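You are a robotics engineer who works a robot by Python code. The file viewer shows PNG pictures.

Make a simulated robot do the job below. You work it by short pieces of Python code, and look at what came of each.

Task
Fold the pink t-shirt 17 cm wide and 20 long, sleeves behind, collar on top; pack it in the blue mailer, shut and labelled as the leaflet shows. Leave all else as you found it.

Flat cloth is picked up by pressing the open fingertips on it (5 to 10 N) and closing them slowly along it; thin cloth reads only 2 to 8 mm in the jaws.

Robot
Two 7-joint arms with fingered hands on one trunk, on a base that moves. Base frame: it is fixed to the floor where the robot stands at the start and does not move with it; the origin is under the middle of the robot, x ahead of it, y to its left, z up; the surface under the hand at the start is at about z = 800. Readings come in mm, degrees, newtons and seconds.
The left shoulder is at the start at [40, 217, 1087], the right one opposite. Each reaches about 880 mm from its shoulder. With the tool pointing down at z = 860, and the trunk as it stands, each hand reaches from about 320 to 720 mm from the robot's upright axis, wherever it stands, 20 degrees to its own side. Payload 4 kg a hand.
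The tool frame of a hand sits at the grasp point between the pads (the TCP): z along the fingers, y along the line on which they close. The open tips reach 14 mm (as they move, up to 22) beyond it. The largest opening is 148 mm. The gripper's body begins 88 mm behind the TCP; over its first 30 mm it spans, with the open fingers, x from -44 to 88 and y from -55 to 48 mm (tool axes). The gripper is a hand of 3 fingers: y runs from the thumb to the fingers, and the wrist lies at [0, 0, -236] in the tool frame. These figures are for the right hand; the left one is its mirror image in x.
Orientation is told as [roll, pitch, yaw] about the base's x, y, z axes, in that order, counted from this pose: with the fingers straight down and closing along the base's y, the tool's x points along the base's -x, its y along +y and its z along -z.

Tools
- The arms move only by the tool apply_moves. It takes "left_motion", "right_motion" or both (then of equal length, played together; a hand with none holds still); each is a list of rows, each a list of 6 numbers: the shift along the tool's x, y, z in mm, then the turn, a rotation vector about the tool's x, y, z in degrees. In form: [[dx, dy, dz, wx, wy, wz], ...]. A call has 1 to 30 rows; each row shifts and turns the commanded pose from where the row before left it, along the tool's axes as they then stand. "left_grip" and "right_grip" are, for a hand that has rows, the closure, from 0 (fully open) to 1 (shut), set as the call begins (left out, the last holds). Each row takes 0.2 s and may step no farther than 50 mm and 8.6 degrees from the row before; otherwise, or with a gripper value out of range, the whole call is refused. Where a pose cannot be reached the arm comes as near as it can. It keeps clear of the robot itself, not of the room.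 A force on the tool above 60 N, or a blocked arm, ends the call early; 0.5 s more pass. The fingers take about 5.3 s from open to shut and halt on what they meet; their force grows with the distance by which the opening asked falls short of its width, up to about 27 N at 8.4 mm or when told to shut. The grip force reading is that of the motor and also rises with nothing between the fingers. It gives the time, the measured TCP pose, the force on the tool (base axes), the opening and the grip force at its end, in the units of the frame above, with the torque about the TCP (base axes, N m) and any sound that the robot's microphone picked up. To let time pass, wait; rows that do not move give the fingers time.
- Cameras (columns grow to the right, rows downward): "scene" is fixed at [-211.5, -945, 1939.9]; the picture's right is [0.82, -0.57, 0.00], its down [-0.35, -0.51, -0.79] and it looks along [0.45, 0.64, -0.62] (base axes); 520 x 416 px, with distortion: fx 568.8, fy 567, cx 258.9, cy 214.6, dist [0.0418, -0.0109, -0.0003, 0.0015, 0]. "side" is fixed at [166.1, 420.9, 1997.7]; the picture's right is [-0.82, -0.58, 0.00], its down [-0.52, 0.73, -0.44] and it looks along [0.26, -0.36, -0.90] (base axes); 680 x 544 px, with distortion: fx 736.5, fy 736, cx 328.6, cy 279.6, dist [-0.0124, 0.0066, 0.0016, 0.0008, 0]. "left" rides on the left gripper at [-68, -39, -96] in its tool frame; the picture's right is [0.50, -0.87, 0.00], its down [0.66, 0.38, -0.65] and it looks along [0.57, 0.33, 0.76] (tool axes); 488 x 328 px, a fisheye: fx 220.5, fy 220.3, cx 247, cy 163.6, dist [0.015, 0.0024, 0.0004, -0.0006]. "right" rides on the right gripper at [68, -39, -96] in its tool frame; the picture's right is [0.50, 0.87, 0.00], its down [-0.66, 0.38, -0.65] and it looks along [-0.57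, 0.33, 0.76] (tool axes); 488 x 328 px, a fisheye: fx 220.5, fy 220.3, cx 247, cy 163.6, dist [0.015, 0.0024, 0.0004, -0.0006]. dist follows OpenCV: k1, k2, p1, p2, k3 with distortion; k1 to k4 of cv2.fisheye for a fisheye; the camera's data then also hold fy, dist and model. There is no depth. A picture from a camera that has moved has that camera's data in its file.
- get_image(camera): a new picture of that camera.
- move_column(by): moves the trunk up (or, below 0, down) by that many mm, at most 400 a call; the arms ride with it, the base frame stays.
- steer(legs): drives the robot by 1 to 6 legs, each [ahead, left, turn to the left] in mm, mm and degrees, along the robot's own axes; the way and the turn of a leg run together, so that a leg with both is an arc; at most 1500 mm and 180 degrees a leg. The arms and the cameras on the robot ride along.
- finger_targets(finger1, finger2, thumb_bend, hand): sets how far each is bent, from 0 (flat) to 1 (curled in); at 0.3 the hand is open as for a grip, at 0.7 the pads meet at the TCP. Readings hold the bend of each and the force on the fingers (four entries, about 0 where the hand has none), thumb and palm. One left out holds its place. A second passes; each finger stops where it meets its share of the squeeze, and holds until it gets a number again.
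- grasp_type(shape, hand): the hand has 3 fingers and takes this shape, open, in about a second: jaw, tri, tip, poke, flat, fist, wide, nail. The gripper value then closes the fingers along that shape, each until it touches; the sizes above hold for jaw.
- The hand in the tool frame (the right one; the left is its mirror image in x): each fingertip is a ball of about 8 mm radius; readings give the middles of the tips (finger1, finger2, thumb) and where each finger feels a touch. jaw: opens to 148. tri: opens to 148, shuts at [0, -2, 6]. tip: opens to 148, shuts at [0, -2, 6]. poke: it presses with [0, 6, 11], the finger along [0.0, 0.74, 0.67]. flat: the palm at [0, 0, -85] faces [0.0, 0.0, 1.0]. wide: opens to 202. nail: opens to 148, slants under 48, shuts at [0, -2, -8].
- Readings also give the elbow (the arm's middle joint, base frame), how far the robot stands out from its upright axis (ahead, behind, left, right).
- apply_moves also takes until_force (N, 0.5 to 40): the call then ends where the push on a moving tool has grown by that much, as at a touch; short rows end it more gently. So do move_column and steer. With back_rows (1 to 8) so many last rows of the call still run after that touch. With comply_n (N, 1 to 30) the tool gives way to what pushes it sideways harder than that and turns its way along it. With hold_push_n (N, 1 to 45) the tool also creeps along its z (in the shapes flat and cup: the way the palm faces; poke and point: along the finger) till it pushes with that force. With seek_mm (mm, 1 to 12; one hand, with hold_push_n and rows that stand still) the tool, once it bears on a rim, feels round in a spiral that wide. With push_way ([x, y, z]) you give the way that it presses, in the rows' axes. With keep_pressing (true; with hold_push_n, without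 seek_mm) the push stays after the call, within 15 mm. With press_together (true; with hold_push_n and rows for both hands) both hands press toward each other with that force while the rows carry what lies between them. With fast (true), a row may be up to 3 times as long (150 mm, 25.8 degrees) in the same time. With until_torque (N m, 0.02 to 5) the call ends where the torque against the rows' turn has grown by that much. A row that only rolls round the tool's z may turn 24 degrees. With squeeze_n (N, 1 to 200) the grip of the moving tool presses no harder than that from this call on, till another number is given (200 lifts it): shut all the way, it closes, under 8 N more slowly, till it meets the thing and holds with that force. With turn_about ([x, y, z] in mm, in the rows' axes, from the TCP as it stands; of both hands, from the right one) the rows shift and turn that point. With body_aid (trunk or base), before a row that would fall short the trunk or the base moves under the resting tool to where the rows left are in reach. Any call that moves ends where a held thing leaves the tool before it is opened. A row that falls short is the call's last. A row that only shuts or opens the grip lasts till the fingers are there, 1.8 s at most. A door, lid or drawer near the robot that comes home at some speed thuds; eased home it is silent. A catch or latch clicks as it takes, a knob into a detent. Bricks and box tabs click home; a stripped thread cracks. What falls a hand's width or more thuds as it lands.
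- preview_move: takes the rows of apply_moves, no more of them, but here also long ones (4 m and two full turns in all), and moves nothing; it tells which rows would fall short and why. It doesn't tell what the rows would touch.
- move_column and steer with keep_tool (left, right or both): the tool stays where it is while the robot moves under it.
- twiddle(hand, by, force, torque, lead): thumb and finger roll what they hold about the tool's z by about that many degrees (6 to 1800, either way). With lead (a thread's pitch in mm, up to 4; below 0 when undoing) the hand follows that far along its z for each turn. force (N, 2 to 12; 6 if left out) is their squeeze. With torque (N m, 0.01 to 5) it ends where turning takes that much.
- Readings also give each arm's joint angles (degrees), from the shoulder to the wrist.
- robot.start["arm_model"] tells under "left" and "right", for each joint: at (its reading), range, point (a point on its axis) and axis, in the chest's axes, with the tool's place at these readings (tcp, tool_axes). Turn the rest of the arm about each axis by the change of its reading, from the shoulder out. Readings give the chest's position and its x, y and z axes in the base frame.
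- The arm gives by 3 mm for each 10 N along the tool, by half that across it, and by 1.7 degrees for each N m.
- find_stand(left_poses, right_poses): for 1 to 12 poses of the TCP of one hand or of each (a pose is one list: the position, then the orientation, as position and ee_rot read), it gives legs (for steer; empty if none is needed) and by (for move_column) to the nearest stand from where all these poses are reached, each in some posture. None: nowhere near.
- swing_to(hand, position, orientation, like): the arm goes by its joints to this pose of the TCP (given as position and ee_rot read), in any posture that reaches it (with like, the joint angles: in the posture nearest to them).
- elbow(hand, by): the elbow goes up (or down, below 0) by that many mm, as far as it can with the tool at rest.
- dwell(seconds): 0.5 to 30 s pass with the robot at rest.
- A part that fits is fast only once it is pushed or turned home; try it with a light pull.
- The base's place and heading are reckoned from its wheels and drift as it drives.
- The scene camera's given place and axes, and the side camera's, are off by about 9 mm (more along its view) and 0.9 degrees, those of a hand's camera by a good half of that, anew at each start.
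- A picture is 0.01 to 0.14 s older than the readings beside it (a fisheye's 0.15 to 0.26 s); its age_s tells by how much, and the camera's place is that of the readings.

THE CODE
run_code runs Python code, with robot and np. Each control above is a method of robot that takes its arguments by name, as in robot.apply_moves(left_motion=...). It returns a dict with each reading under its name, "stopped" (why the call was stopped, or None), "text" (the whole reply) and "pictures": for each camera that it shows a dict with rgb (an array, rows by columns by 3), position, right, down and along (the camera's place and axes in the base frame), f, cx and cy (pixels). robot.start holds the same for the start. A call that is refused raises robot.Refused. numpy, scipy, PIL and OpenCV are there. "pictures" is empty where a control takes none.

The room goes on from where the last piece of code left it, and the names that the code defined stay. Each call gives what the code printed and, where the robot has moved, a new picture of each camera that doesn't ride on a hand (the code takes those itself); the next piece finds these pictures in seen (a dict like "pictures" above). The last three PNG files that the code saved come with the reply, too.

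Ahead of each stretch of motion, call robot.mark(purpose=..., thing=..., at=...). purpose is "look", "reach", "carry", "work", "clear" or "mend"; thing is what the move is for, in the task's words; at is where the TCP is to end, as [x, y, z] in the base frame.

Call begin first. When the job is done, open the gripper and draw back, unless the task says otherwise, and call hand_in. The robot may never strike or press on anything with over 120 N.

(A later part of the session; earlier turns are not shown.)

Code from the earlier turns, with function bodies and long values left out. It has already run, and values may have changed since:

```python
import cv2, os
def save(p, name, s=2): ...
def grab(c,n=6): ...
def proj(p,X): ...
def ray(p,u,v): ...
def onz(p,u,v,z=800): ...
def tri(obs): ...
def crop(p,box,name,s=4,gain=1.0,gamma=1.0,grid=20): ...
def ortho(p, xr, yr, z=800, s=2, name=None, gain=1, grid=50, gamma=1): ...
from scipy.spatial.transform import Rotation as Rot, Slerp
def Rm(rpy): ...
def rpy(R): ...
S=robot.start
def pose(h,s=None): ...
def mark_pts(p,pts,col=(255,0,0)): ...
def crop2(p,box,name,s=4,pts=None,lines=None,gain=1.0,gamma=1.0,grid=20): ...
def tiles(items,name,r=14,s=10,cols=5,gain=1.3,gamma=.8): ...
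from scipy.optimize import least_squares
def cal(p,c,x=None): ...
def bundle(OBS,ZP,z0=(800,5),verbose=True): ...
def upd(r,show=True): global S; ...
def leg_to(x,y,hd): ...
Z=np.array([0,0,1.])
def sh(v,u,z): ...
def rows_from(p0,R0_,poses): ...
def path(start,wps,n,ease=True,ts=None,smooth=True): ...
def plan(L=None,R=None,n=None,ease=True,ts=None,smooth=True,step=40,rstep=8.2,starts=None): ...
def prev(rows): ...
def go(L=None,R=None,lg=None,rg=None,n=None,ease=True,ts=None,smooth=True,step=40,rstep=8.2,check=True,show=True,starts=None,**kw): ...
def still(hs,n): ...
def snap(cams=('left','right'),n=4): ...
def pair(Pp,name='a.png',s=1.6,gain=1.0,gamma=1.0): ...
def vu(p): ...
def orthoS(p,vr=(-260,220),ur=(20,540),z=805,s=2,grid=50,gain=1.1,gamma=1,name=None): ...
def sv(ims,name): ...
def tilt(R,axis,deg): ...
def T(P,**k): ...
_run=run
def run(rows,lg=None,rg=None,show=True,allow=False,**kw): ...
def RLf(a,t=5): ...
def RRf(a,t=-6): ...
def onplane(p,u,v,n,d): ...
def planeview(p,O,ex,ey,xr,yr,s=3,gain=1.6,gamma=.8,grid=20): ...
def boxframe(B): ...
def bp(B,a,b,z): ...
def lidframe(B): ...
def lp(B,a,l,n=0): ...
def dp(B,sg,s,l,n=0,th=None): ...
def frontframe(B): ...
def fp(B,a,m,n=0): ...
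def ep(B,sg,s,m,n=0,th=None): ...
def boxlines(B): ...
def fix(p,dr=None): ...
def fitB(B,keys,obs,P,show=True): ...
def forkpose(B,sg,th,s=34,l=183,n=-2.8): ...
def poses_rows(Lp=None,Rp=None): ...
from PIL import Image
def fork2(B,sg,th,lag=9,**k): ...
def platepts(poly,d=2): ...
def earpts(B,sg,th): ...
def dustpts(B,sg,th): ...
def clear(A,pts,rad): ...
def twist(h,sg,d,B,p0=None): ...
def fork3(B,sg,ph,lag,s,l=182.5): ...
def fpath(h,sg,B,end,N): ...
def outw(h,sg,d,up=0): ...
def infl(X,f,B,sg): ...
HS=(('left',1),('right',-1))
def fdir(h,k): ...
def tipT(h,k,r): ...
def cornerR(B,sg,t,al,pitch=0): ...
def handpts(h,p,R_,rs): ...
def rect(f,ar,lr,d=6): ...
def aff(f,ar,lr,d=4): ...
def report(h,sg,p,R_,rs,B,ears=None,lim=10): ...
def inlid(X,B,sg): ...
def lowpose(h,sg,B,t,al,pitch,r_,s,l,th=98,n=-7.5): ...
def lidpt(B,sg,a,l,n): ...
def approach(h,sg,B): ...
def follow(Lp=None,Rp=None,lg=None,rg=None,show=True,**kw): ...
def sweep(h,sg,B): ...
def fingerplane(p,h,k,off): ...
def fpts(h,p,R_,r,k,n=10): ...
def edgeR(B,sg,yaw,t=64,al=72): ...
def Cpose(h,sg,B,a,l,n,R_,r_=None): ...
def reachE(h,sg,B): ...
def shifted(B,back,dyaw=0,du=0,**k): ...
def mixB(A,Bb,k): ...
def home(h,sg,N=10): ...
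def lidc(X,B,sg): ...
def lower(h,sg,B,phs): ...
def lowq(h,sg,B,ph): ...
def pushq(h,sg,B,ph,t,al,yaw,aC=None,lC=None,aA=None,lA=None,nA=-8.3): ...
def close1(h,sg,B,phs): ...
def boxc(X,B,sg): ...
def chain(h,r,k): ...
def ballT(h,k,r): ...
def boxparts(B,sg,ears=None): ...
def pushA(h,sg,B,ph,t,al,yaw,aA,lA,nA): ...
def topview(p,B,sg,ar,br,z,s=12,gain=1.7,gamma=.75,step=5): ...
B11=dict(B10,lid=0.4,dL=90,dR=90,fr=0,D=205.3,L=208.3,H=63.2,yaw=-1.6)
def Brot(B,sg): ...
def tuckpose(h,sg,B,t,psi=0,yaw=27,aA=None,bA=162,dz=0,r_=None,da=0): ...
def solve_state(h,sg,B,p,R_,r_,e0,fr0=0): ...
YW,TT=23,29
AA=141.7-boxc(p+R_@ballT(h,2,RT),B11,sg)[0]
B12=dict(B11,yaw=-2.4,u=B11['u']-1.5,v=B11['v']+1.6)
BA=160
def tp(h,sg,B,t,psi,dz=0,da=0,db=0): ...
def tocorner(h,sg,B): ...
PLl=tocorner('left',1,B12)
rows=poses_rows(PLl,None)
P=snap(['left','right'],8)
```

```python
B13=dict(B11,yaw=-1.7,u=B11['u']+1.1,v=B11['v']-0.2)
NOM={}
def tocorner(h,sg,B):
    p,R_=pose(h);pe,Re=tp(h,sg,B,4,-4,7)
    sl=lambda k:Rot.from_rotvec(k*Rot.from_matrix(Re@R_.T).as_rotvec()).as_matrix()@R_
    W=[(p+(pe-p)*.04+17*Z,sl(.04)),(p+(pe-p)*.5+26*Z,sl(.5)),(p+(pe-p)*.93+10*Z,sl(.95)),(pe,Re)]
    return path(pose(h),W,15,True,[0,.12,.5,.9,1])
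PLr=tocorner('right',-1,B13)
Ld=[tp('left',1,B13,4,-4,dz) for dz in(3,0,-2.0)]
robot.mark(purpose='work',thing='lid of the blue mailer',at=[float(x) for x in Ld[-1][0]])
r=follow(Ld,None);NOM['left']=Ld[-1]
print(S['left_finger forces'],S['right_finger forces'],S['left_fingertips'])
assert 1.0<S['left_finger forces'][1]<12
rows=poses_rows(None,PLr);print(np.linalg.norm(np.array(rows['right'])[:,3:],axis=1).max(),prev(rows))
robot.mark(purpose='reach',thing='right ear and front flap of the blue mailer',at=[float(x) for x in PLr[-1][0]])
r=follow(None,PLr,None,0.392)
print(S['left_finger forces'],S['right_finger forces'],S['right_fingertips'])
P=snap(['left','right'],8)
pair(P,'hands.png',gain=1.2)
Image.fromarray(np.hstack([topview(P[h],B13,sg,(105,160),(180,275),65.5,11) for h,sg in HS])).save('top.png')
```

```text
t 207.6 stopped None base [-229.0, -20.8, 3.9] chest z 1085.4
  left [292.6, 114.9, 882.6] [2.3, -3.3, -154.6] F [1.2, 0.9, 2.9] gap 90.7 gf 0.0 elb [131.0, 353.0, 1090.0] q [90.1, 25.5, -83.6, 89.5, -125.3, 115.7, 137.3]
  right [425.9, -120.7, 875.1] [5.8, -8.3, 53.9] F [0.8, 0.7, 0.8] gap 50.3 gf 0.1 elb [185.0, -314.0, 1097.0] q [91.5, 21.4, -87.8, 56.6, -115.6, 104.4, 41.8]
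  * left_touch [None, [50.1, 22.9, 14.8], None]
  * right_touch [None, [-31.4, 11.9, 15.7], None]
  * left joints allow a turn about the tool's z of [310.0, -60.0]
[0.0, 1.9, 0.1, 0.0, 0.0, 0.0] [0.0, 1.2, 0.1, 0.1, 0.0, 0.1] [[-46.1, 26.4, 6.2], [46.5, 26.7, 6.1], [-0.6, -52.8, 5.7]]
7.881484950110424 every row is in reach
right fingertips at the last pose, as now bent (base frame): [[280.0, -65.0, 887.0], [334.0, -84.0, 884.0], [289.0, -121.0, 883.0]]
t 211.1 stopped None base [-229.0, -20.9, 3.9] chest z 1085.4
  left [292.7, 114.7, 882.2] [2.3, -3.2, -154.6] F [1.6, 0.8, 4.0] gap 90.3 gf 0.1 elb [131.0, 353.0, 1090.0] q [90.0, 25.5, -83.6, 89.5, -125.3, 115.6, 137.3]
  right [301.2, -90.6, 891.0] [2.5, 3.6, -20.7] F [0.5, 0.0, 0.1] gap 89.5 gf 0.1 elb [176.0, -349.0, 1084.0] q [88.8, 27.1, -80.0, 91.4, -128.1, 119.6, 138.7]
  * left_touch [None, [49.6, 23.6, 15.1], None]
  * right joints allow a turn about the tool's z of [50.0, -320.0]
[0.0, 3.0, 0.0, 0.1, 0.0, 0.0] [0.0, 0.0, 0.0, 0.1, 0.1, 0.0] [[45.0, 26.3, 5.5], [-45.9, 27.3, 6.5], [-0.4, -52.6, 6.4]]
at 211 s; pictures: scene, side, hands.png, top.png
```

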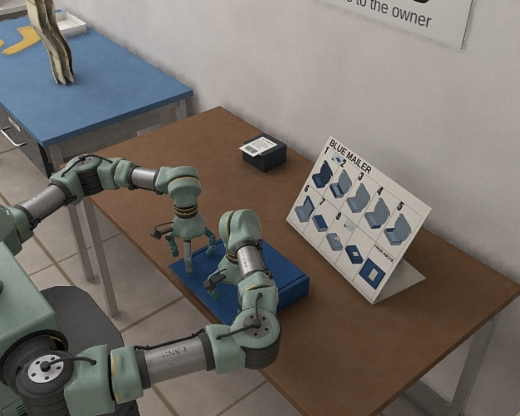

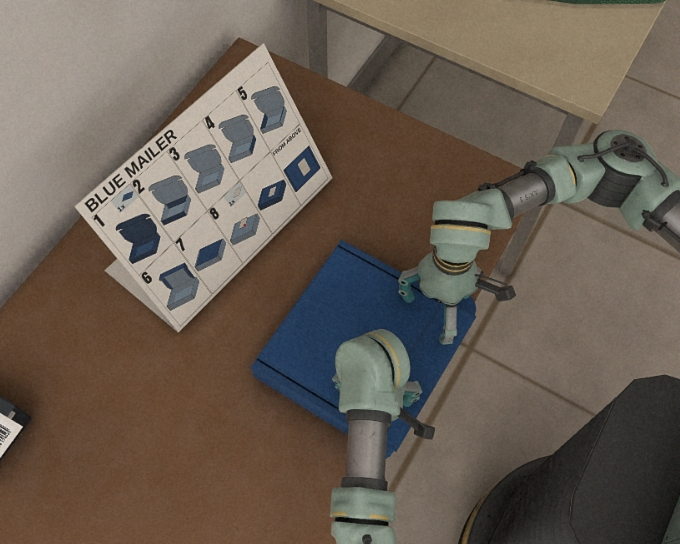

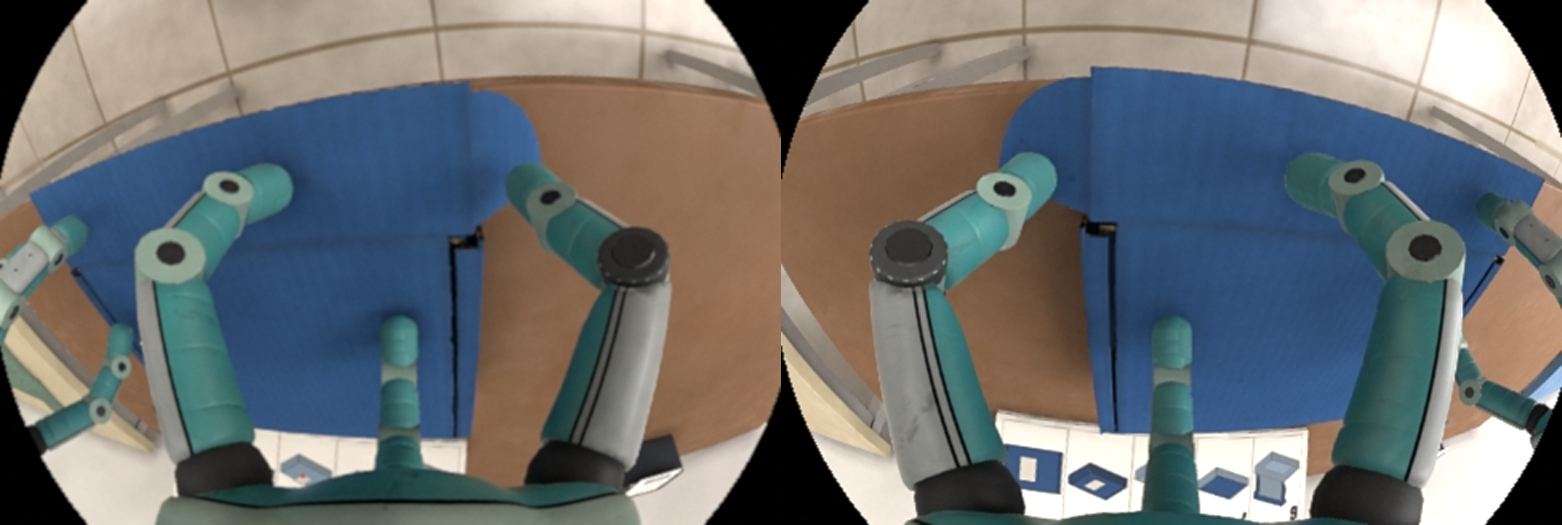

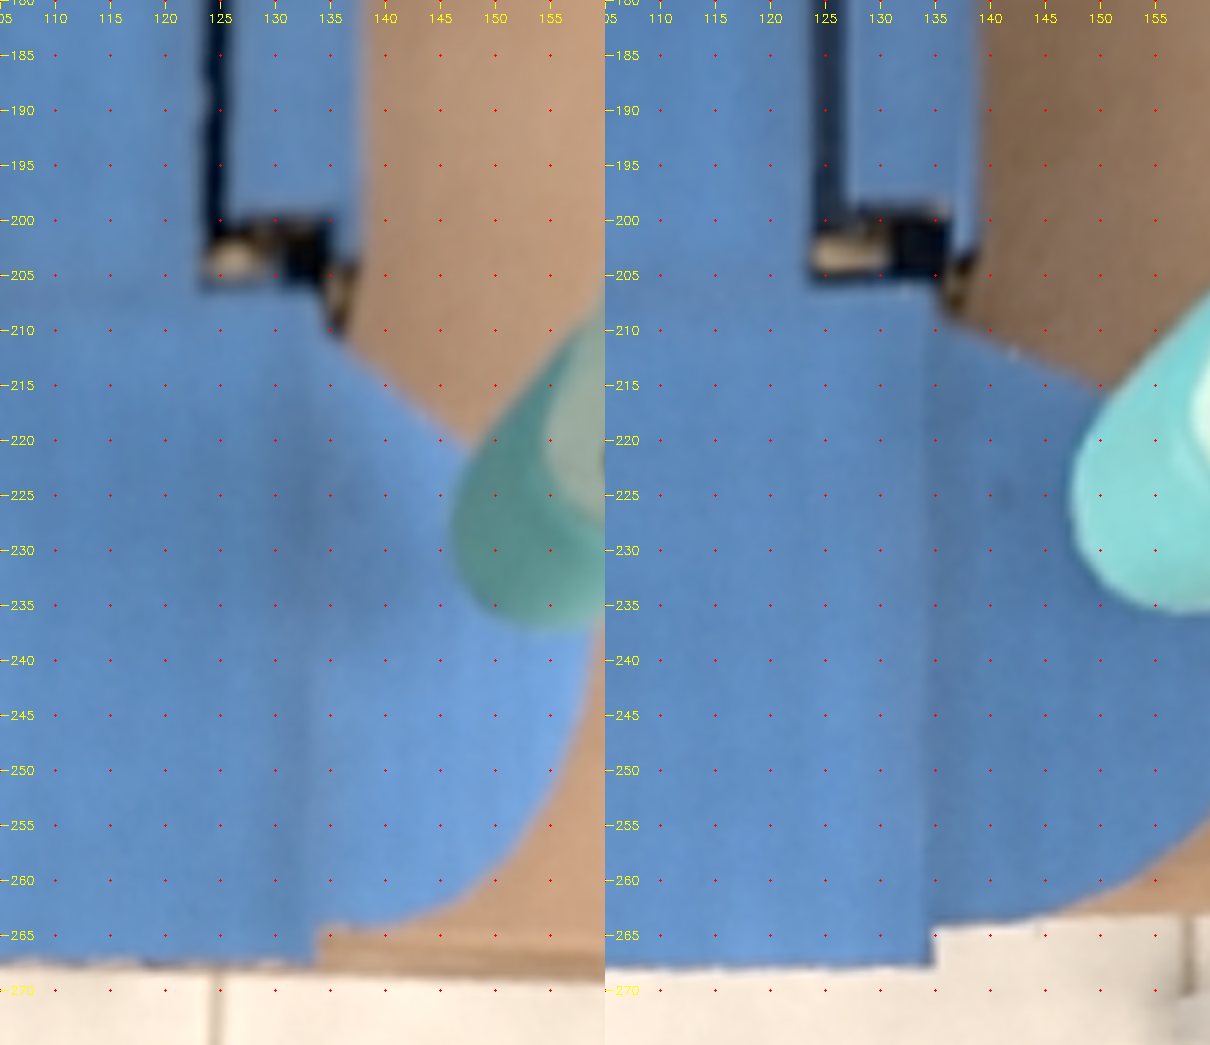

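```python
NOM['right']=PLr[-1]
DA={'left':0.0,'right':1.1}
ST={}
def nomgo(PLs,**kw):
    rows={h:rows_from(*NOM[h],PLs[h]) for h in PLs}
    r=_run(rows,None,None,True,**kw)
    if not r['stopped']:
        for h in PLs: NOM[h]=PLs[h][-1]
    print(' fingers L',S['left_finger forces'],'R',S['right_finger forces']);print(' tips',S['left_fingertips'],S['right_fingertips'])
    return r
seqL=[(4,-4,-2),(5,-4,-2.5),(7,-4,-3),(11,-3.5,-3.5),(16,-3,-3.5),(21,-2.5,-3.5),(25,-2,-3.5),(28,-1.7,-3.5),(29,-1.5,-3.5)]
seqR=[(4,-4,3),(5,-4,-1)]+seqL[2:]
PLs={'left':[tp('left',1,B13,t,ps,dz,DA['left']) for t,ps,dz in seqL],'right':[tp('right',-1,B13,t,ps,dz,DA['right']) for t,ps,dz in seqR]}
print(prev({h:rows_from(*NOM[h],PLs[h]) for h in PLs}))
robot.mark(purpose='work',thing='ears of the blue mailer',at=[float(x) for x in PLs['left'][-1][0]])
r=nomgo(PLs)
P=snap(['left','right'],8)
pair(P,'hands.png',gain=1.2)
def frontview(p,B,sg,ar,zr,b,s=12,gain=1.9,gamma=.7,step=5):
    O,ea,eb=boxframe(B)
    aa,zz=np.meshgrid(np.arange(ar[0],ar[1],1/s),np.arange(zr[1],zr[0],-1/s))
    X=O+sg*aa[...,None]*ea+b*eb+zz[...,None]*Z
    uv=proj(p,X.reshape(-1,3)).reshape(*aa.shape,2).astype(np.float32)
    a=cv2.remap(p.get('rgbf',p['rgb']).astype(np.float32),uv[...,0],uv[...,1],cv2.INTER_CUBIC)
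    a=np.clip(255*np.clip(a*gain/255,0,1)**gamma,0,255).astype(np.uint8)
    for x in range(int(np.ceil(ar[0]/step))*step,int(ar[1]),step):
        X_=int((x-ar[0])*s);cv2.line(a,(X_,0),(X_,8),(255,255,0),1);cv2.putText(a,str(x),(X_-12,22),0,.4,(255,255,0),1)
        for y in range(int(np.ceil(zr[0]/step))*step,int(zr[1]),step): cv2.circle(a,(X_,int((zr[1]-y)*s)),1,(255,0,0),-1)
    for y in range(int(np.ceil(zr[0]/step))*step,int(zr[1]),step):
        Y=int((zr[1]-y)*s);cv2.line(a,(0,Y),(8,Y),(255,255,0),1);cv2.putText(a,str(y),(10,Y+4),0,.4,(255,255,0),1)
    return a
Image.fromarray(np.hstack([frontview(P[h],B13,sg,(110,160),(-35,72),204.5,11) for h,sg in HS])).save('fv.png')
for h,sg in HS: print(h,'cam',np.round(boxc(P[h]['position'],B13,sg),1),[np.round(boxc(pose(h)[0]+pose(h)[1]@np.array(t),B13,sg),1) for t in (S.get(h+'_touch') or []) if t])
```

```text
every row is in reach
left fingertips at the last pose, as now bent (base frame): [[262.0, 71.0, 875.0], [345.0, 111.0, 872.0], [273.0, 154.0, 836.0]]
right fingertips at the last pose, as now bent (base frame): [[267.0, -52.0, 874.0], [353.0, -83.0, 872.0], [284.0, -132.0, 835.0]]
t 213.5 stopped None base [-229.0, -20.9, 3.9] chest z 1085.4
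  left [291.1, 116.0, 868.0] [28.3, -1.0, -154.7] F [-0.7, 2.6, 6.1] gap 89.9 gf 0.0 elb [73.0, 429.0, 1006.0] q [72.2, 39.2, -65.3, 105.0, -123.9, 93.1, 145.3]
  right [300.2, -92.5, 868.1] [28.3, 0.9, -20.7] F [0.0, -1.5, 3.0] gap 89.9 gf 0.0 elb [124.0, -428.0, 995.0] q [69.2, 40.2, -61.3, 107.8, -127.9, 96.3, 147.8]
  * left_touch [None, [48.9, 24.4, 14.7], [-2.9, -48.6, 9.9]]
  * right_touch [None, [-50.0, 23.8, 14.7], [2.9, -48.0, 10.7]]
  * left joints allow a turn about the tool's z of [320.0, -50.0]
  * right joints allow a turn about the tool's z of [50.0, -330.0]
 fingers L [0.0, 3.2, 0.1, 0.0, 0.8, 0.0] R [0.0, 2.7, 0.1, 0.0, 1.4, 0.0]
 tips [[-46.1, 26.4, 6.2], [45.2, 26.4, 6.4], [-0.6, -52.8, 5.7]] [[45.0, 26.3, 5.5], [-45.9, 27.3, 6.5], [-0.4, -52.6, 6.4]]
left cam [156.2 309.6 136.5] [array([ 96.6, 157.5,  65.5]), array([137.6, 231.5,  36. ])]
right cam [150.6 304.2 136.1] [array([ 98.8, 156.4,  65.4]), array([137.7, 231.1,  35.7])]
at 214 s; pictures: scene, side, hands.png, fv.png
```

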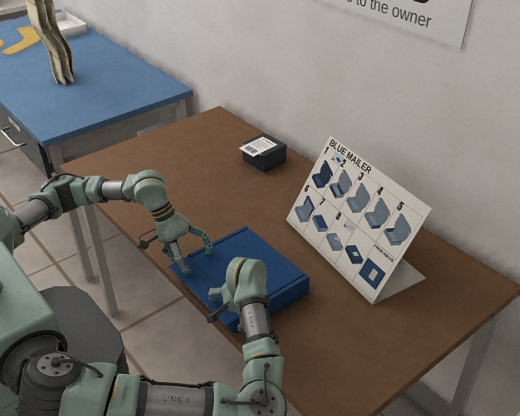

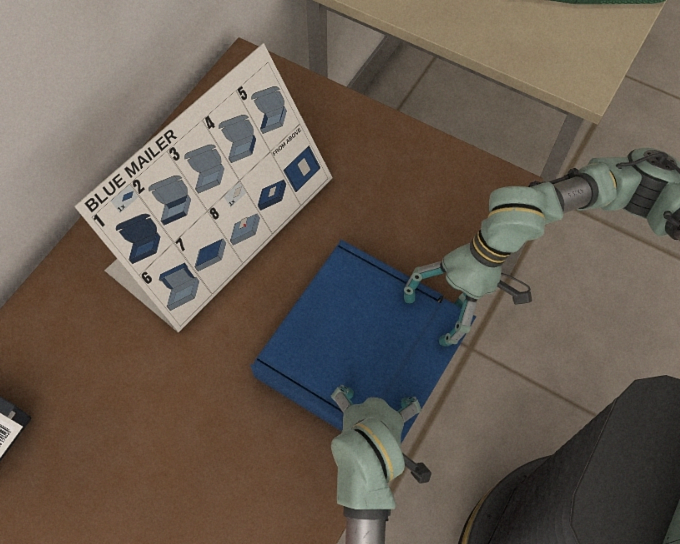

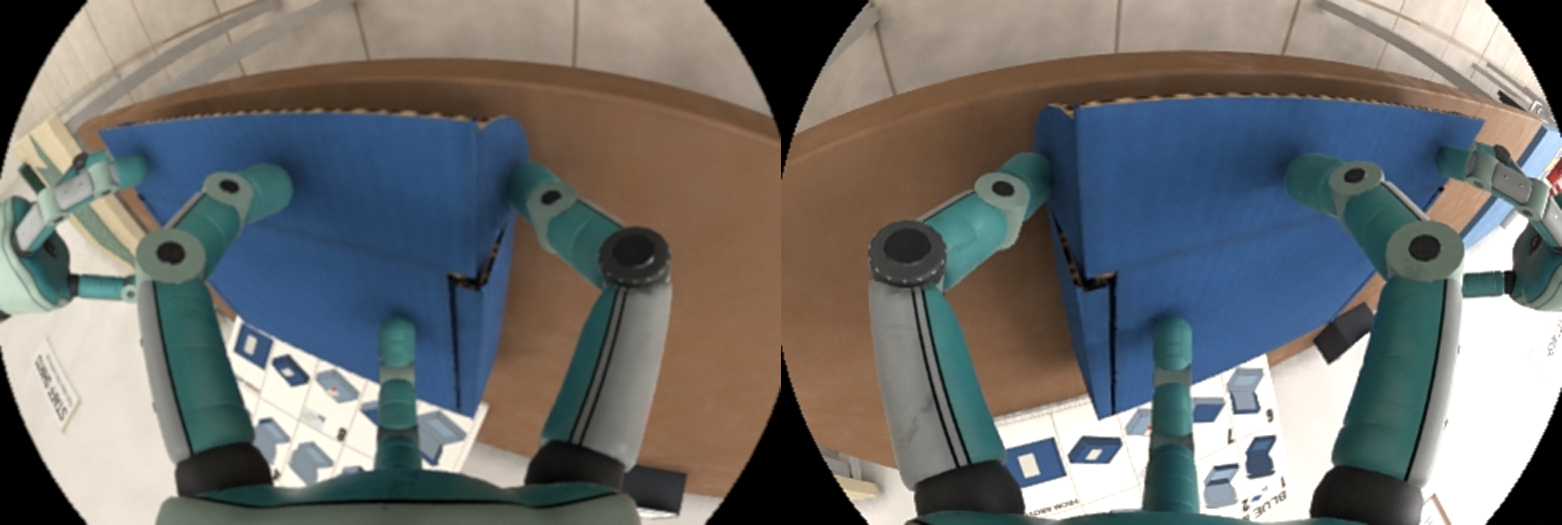

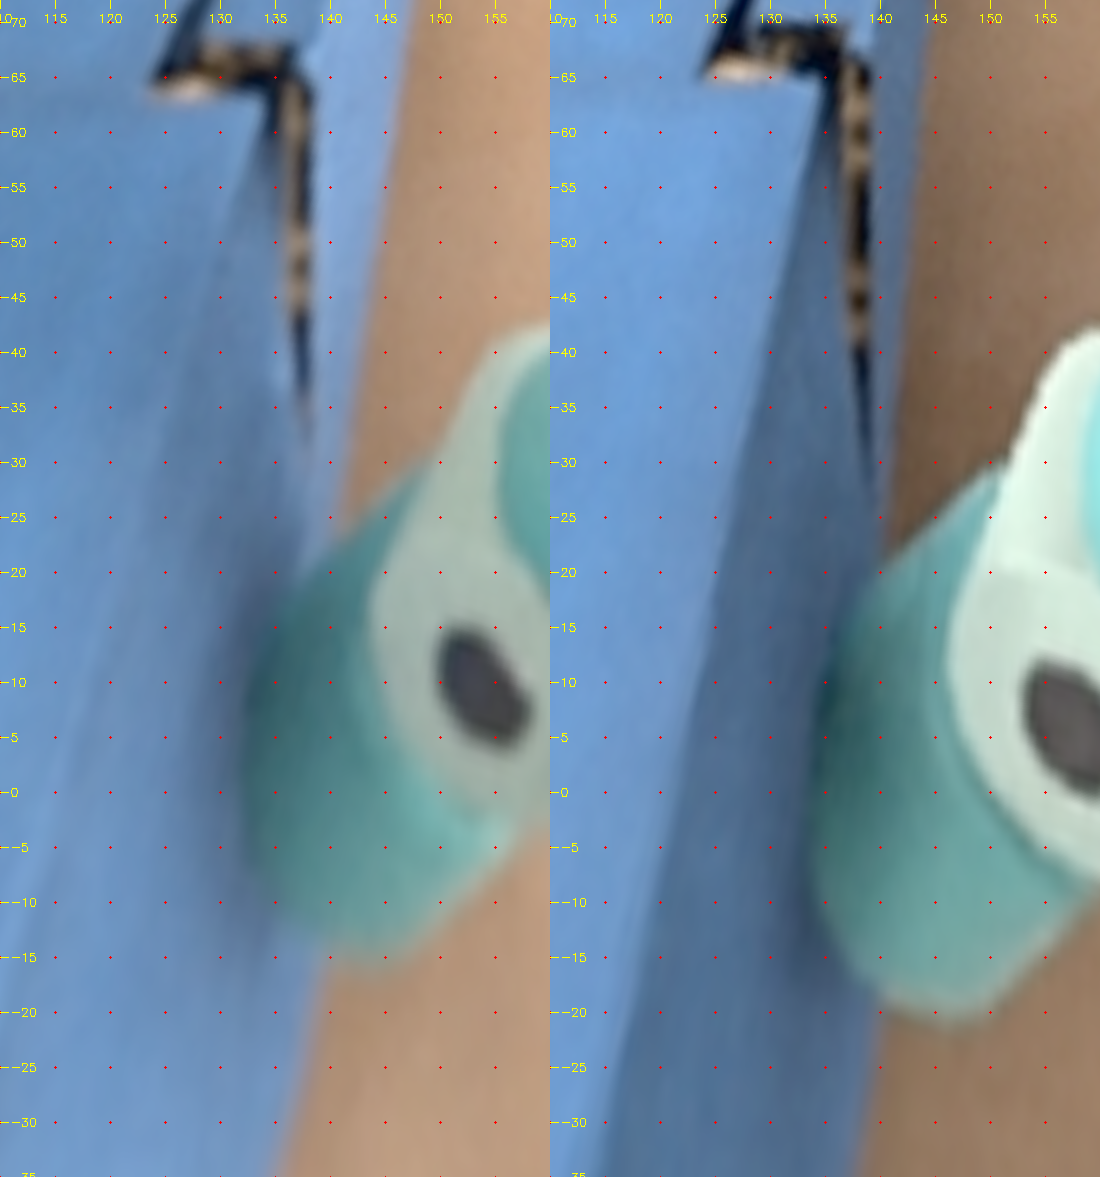

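```python
DA={'left':-4.5,'right':-3.2}
def tps(seq,da0=None):
    out={}
    for h,sg in HS:
        n=len(seq);out[h]=[tp(h,sg,B13,t,ps,dz,DA[h] if da0 is None else da0[h]+(DA[h]-da0[h])*min(1,(i+1)/max(1,n-1))) for i,(t,ps,dz) in enumerate(seq)]
    return out
PLs=tps([(29,-1.5,-3.5),(29.5,-1,-4.5),(30,0,-5.5),(30,1,-6)],{'left':0,'right':1.1})
robot.mark(purpose='work',thing='ears of the blue mailer',at=[float(x) for x in PLs['left'][-1][0]])
r=nomgo(PLs)
def look():
    global P
    P=snap(['left','right'],8)
    pair(P,'hands.png',gain=1.2)
    Image.fromarray(np.hstack([frontview(P[h],B13,sg,(118,152),(5,72),204.5,16) for h,sg in HS])).save('fv.png')
    for h,sg in HS: print(h,'cam',np.round(boxc(P[h]['position'],B13,sg),1),[np.round(boxc(pose(h)[0]+pose(h)[1]@np.array(t),B13,sg),1) for t in (S.get(h+'_touch') or []) if t])
look()
```

```text
t 215.2 stopped None base [-229.0, -20.9, 3.9] chest z 1085.4
  left [291.5, 112.0, 865.0] [30.7, 1.6, -154.6] F [-0.7, 3.9, 9.8] gap 90.3 gf 0.1 elb [67.0, 432.0, 997.0] q [70.1, 39.9, -64.3, 107.6, -126.2, 90.0, 147.1]
  right [300.5, -88.3, 864.7] [30.6, -1.5, -20.7] F [-0.2, -3.6, 6.9] gap 89.5 gf 0.0 elb [119.0, -431.0, 986.0] q [67.2, 40.6, -60.4, 110.1, -130.0, 93.3, 149.2]
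  * left_touch [[-50.3, 23.9, 15.5], [50.8, 24.3, 14.6], [-3.2, -47.5, 9.7]]
  * right_touch [[50.3, 22.8, 14.5], [-51.2, 24.5, 13.8], [3.4, -47.3, 7.5]]
  * left joints allow a turn about the tool's z of [330.0, -50.0]
  * right joints allow a turn about the tool's z of [50.0, -340.0]
 fingers L [0.4, 6.5, 0.1, 0.1, 1.1, 0.0] R [2.0, 4.7, 0.1, 0.1, 1.3, 0.0]
 tips [[-46.1, 26.4, 6.2], [47.4, 26.4, 5.8], [0.3, -52.1, 5.9]] [[47.0, 27.8, 6.1], [-47.5, 26.5, 5.1], [-0.4, -52.6, 6.4]]
left cam [153.4 313.5 126.8] [array([ 54. , 248.5,  62.2]), array([ 93.5, 155.5,  66. ]), array([132. , 229.4,  32. ])]
right cam [147.8 307.1 126.5] [array([ 56.1, 248.5,  62.2]), array([ 94.9, 154.8,  66.3]), array([133.6, 229.8,  33.8])]
at 215 s; pictures: scene, side, hands.png, fv.png
```

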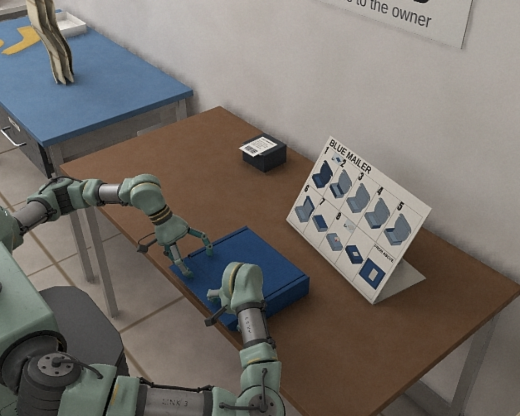

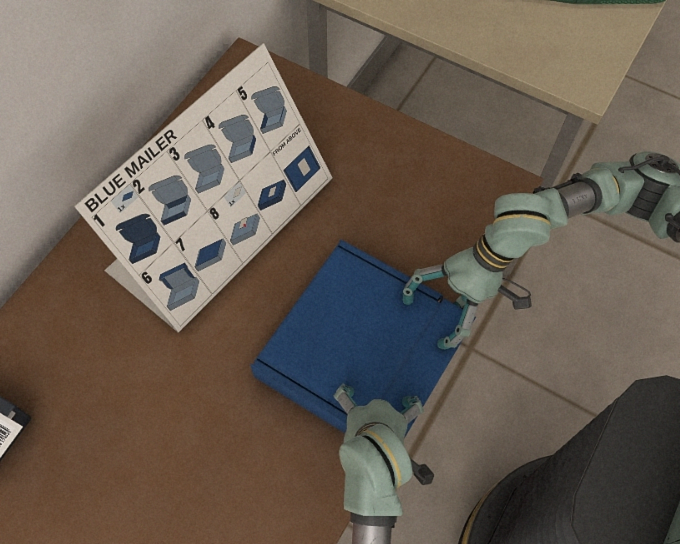

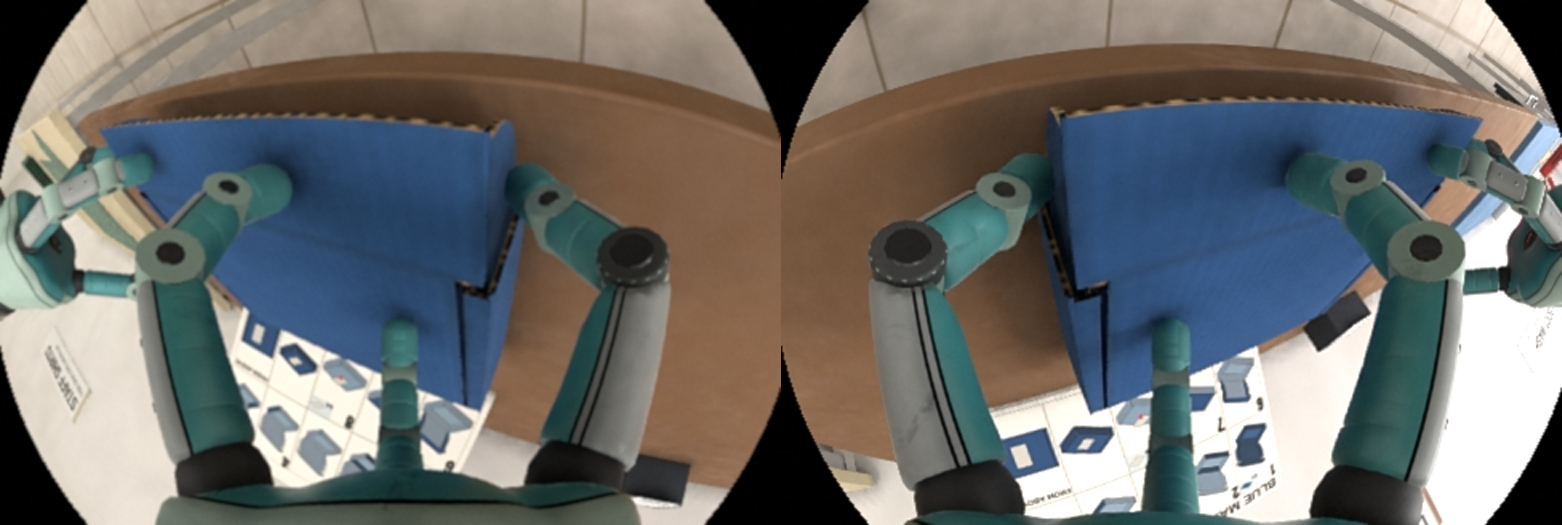

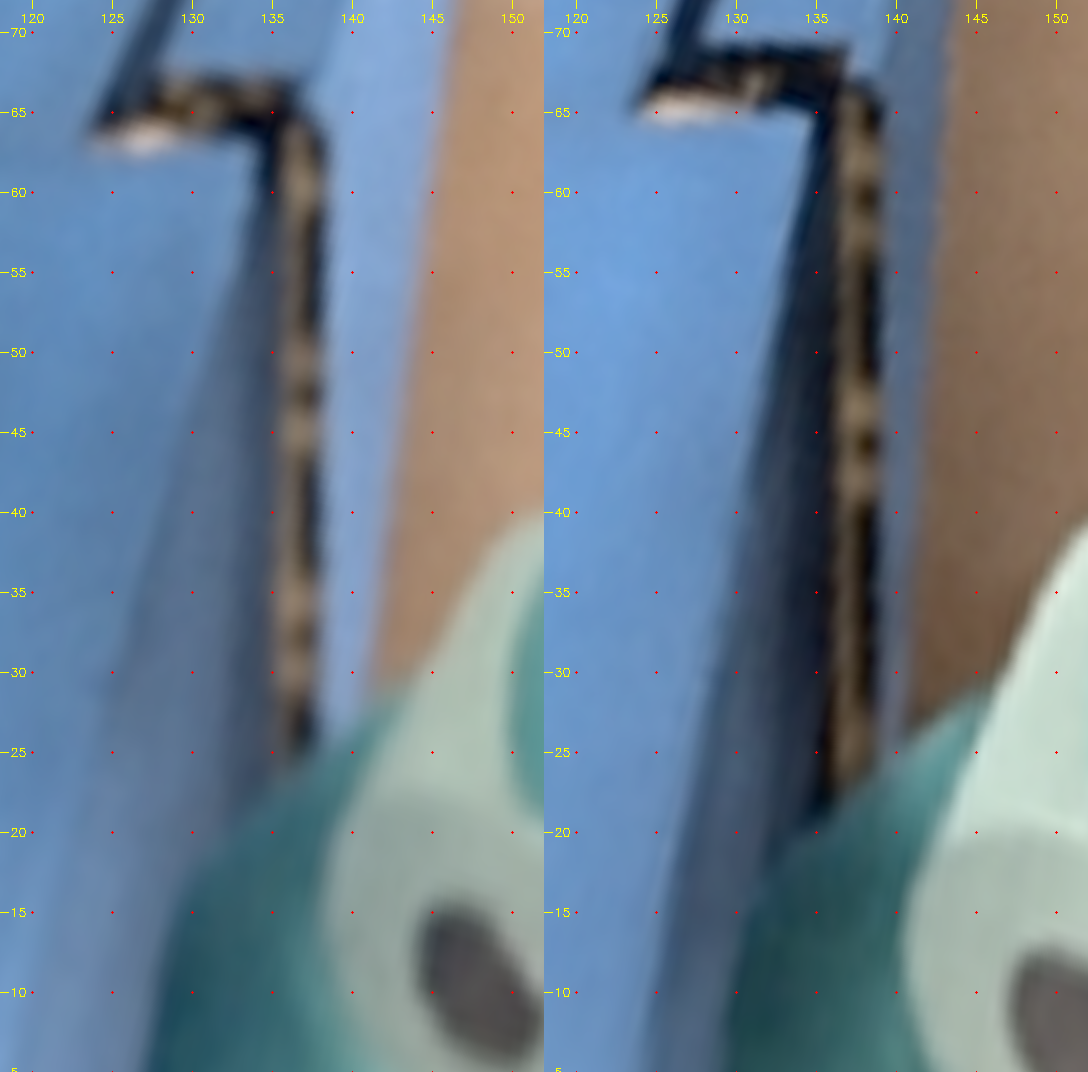

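```python
def profiles(P,zs=(57,50,43,36,29),ar=(127,141)):
    for h,sg in HS:
        p=P[h];O,ea,eb=boxframe(B13);a=np.arange(ar[0],ar[1],.5)
        print(h,'   a:',' '.join('%4.0f'%x if x==int(x) else '    ' for x in a))
        for z in zs:
            aa,zz=np.meshgrid(a,np.arange(z-3.5,z+3.5,.25))
            X=O+sg*aa[...,None]*ea+204.5*eb+zz[...,None]*Z
            uv=proj(p,X.reshape(-1,3)).reshape(*aa.shape,2).astype(np.float32)
            im=cv2.remap(p.get('rgbf',p['rgb']).astype(np.float32),uv[...,0],uv[...,1],cv2.INTER_CUBIC).mean(0)
            print('  z%3d B  '%z,' '.join('%4.0f'%x for x in im[:,2]))
            print('       R-B',' '.join('%4.0f'%x for x in im[:,0]-.4*im[:,2]))
P=snap(['left','right'],24)
profiles(P)
Bv=dict(B13,fr=5,eL=90,eR=90)
a=[]
for h,bx in(('left',(280,65,350,200)),('right',(145,55,215,190))):
    crop2(P[h],bx,'t.png',9,gain=2.2,gamma=.7,grid=10);a.append(np.array(Image.open('t.png')))
Image.fromarray(np.hstack(a)).save('z.png')
```

```text
left    a:  127       128       129       130       131       132       133       134       135       136       137       138       139       140     
  z 57 B     85   84   83   83   82   82   82   83   84   84   81   74   62   48   37   31   28   28   29   27   21   18   32   61   87  100  102  101
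       R-B    1    1    2    2    2    2    2    3    3    5    6    6    5    2    1    1    5   11   20   24   20   11    8   11   14   15   13   11
  z 50 B     77   76   76   76   76   75   73   70   65   59   54   49   45   41   37   33   31   30   30   26   21   24   41   68   88   95   96   95
       R-B    1    1    1    1    2    2    3    4    5    5    5    5    5    4    3    4    8   15   22   25   22   16   15   16   17   15   13   12
  z 43 B     71   70   68   64   61   60   58   58   57   56   54   51   46   42   38   35   34   34   33   29   23   29   49   73   89   95   96   94
       R-B    2    2    2    3    3    4    5    6    6    7    7    6    5    4    4    6   11   19   27   27   22   16   16   17   17   16   14   14
  z 36 B     60   57   57   57   58   59   58   57   56   54   51   47   43   39   36   33   34   36   35   29   24   29   49   72   88   95   95   92
       R-B    3    4    5    6    6    7    7    6    7    7    7    6    4    4    5    9   17   27   33   32   24   18   17   17   17   15   15   17
  z 29 B     58   58   59   59   60   59   58   56   55   52   47   42   38   36   34   32   31   30   27   22   23   34   53   73   84   87   83   75
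       R-B    6    7    7    7    7    7    7    7    7    7    7    5    4    4    5    8   14   21   24   22   18   15   15   16   16   15   16   19
right    a:  127       128       129       130       131       132       133       134       135       136       137       138       139       140     
  z 57 B    102  101  100   99   98   97   97   97   97   96   93   86   70   48   28   19   17   15   13   18   21   15   10   12   25   41   49   51
       R-B    0    0    0    0    0    0    0    1    1    2    3    3    2   -1   -3   -2   -0    1    5   15   22   21   16   12   11   11    9    7
  z 50 B     97   96   96   95   94   94   93   91   86   76   59   39   25   19   16   13   11    9    8   14   18   15    9   11   26   45   52   52
       R-B    1    1    2    2    2    2    3    4    4    4    2   -1   -1   -0    0   -0   -0    0    4   14   21   20   14    8    8   11    9    8
  z 43 B     89   88   87   86   85   82   76   66   52   39   32   28   26   21   17   14   12    9   10   18   24   20   15   17   29   43   50   50
       R-B    2    2    2    2    3    4    4    4    2    1    1    2    2    1   -1   -1   -1    1    7   19   28   27   22   18   15   13   11   11
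  z 36 B     89   87   84   79   72   62   52   44   39   35   31   27   22   18   15   13   10    8    8   14   15    7    3    9   25   39   43   40
       R-B    3    3    3    3    4    3    3    3    4    4    3    3    2    0   -0   -0    0    2    7   15   17   11    4    1    5    9   12   15
  z 29 B     83   76   66   55   47   43   41   39   36   32   29   24   21   19   17   15   12    7    7   15   17   11    8   14   28   41   43   36
       R-B    4    4    3    2    2    3    4    4    4    4    3    2    1    0    1    1    1    3    9   18   22   17   11    8   10   13   16   18
at 215 s; pictures: t.png, z.png
```

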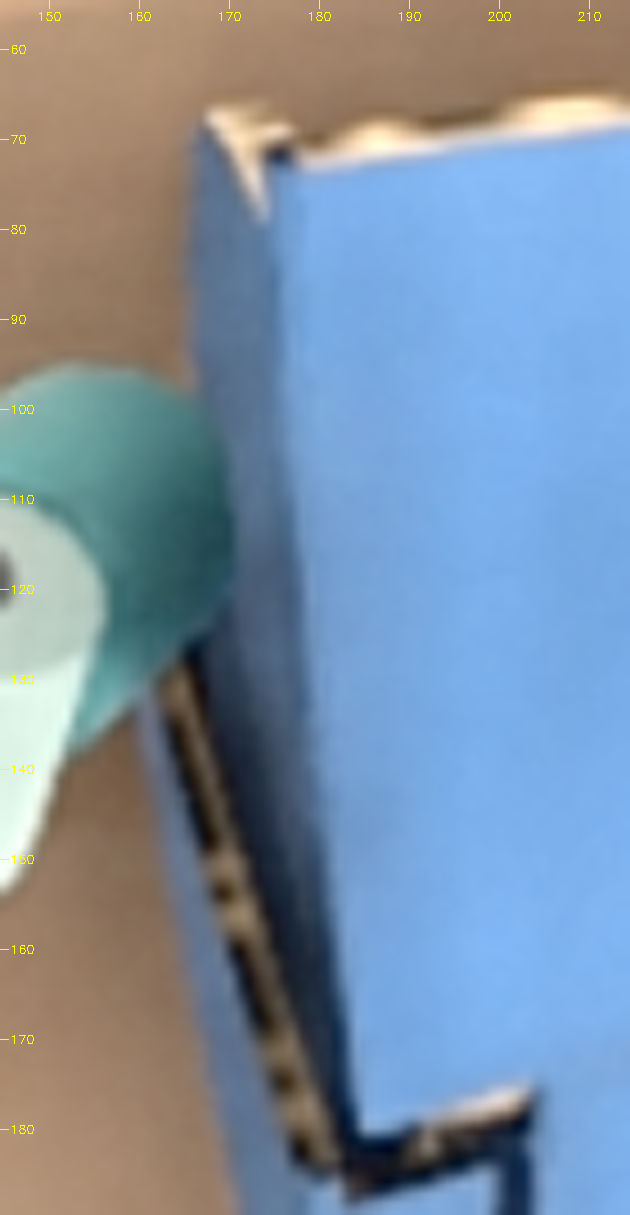

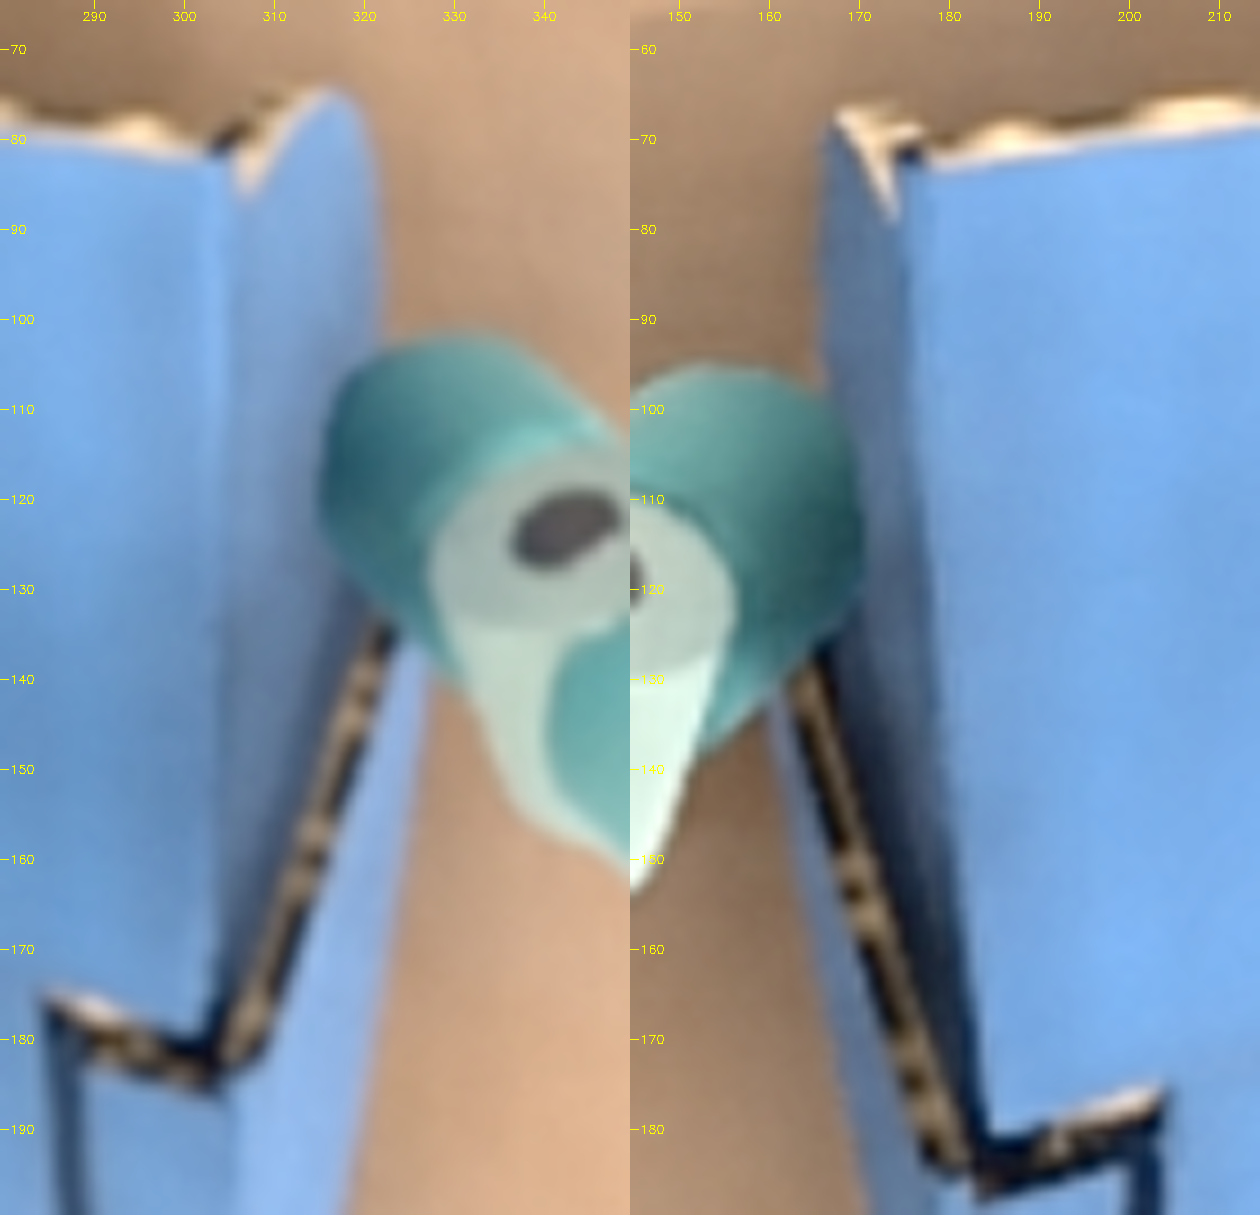

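```python
def edge_rows(p,rows,x0,x1):
    im=p.get('rgbf',p['rgb']).astype(np.float32);out=[]
    for v in rows:
        xs=np.arange(x0,x1,np.sign(x1-x0)*.1);g=cv2.remap(im,xs[None].astype(np.float32),np.full((1,len(xs)),v,np.float32),cv2.INTER_CUBIC)[0]
        f=g[:,0]-g[:,2];hi=f[:8].mean();lo=f.min();lo=np.median(f[f<lo+.25*(hi-lo)]);i=np.argmax(f<(hi+lo)/2);out.append((xs[i],v))
    return np.array(out)
def earfit(P,h,sg,sil,corner,root,show=True,R_=56.3,th=1.35):
    p=P[h]
    def model(x):
        da,dz,fr,e=x;O,ea,eb=boxframe(B13);B=dict(B13,fr=fr,eL=e,eR=e);off=sg*da*ea+dz*Z
        arc=np.array([ep(B,sg,R_*np.sin(q),R_*np.cos(q),-th)+off for q in np.radians(np.linspace(5,86,82))])
        return proj(p,arc),proj(p,fp(B,sg*(132.5+.6),59.5,-th)+off)[0],proj(p,fp(B,sg*(132.5+.6),-1.5,-th)+off)[0]
    def res(x):
        arc,c,r0=model(x);o=[]
        k=int(np.argmin(arc[:,1]))
        for u,v in sil: o.append(np.interp(v,arc[k:,1],arc[k:,0])-u)
        return np.r_[o,c-corner,r0-root]
    s=least_squares(res,[0,0,5,90.]);print(h,'da,dz,fr,e',s.x.round(2),'res',res(s.x).round(1));return s.x,model(s.x)
silL=edge_rows(P['left'],range(80,100,3),330,314);silR=edge_rows(P['right'],range(74,94,3),157,172);print(silL.T,silR.T)
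xl,ml=earfit(P,'left',1,silL,(304.3,81.7),(301.7,180.3))
xr,mr=earfit(P,'right',-1,silR,(176,73.2),(184.3,180.2))
```

```text
[[320.1 321.  321.3 321.6 321.7 321.8 321.8]
 [ 80.   83.   86.   89.   92.   95.   98. ]] [[165.9 165.8 165.6 165.3 165.5 165.8 165.6]
 [ 74.   77.   80.   83.   86.   89.   92. ]]
left da,dz,fr,e [ 1.35 -1.22  4.78 93.96] res [ 0.5  0.   0.  -0.1 -0.1 -0.2 -0.2  0.1  0.1 -0.3 -0.1]
right da,dz,fr,e [ 1.91 -0.21  4.03 94.51] res [-0.3 -0.3 -0.1  0.2  0.1 -0.   0.3 -0.1  0.1  0.3 -0.1]
at 215 s; pictures: none, as the robot has not moved
```

```python
TH_={'left':27.8,'right':27.2}
PLs={h:[tp(h,sg,B13,30+(TH_[h]-30)*k,1+.2*k,-6,DA[h]) for k in(.5,1)] for h,sg in HS}
r=nomgo(PLs)
look()
P=snap(['left','right'],20)
a=[]
for h,bx in(('left',(280,65,350,200)),('right',(145,55,215,190))):
    crop2(P[h],bx,'t.png',9,gain=2.2,gamma=.7,grid=10);a.append(np.array(Image.open('t.png')))
Image.fromarray(np.hstack(a)).save('z.png')
Image.fromarray(np.hstack([frontview(P[h],B13,sg,(118,152),(5,72),204.5,16) for h,sg in HS])).save('fv.png')
pair(P,'hands.png',gain=1.2)
```

```text
t 216.2 stopped None base [-229.0, -20.8, 4.0] chest z 1085.4
  left [292.1, 111.8, 865.4] [28.7, 1.7, -154.4] F [-0.7, 4.0, 9.8] gap 91.4 gf 0.0 elb [73.0, 428.0, 1003.0] q [71.7, 39.0, -65.6, 107.1, -127.0, 92.0, 147.4]
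  right [300.7, -88.0, 865.8] [28.2, -1.5, -20.9] F [1.4, -1.1, 5.5] gap 87.3 gf 5.0 elb [126.0, -426.0, 994.0] q [69.2, 39.8, -62.1, 109.5, -130.8, 95.8, 149.4]
  * left_touch [[-50.0, 22.7, 15.7], [50.5, 24.1, 14.1], [-2.6, -48.3, 8.7]]
  * right_touch [[48.4, 22.8, 15.6], [-49.4, 23.9, 15.2], [3.0, -46.5, 7.6]]
  * left joints allow a turn about the tool's z of [330.0, -50.0]
  * right joints allow a turn about the tool's z of [50.0, -330.0]
 fingers L [1.2, 6.6, 0.0, 0.1, 1.0, 0.1] R [2.6, 4.7, 0.1, 0.1, 1.5, 0.0]
 tips [[-45.8, 25.3, 7.0], [45.4, 27.1, 6.1], [-0.4, -54.3, 5.9]] [[44.0, 25.9, 5.7], [-44.5, 26.8, 4.6], [-0.2, -51.9, 6.2]]
left cam [150.7 312.6 130. ] [array([ 54.7, 247.8,  60.7]), array([ 93.8, 155.3,  65.8]), array([134. , 229.3,  34.2])]
right cam [144.5 306.3 131.6] [array([ 56. , 246.1,  61.3]), array([ 94.1, 156.1,  64.7]), array([133.8, 229.6,  36.8])]
at 217 s; pictures: scene, side, z.png, fv.png, hands.png
```

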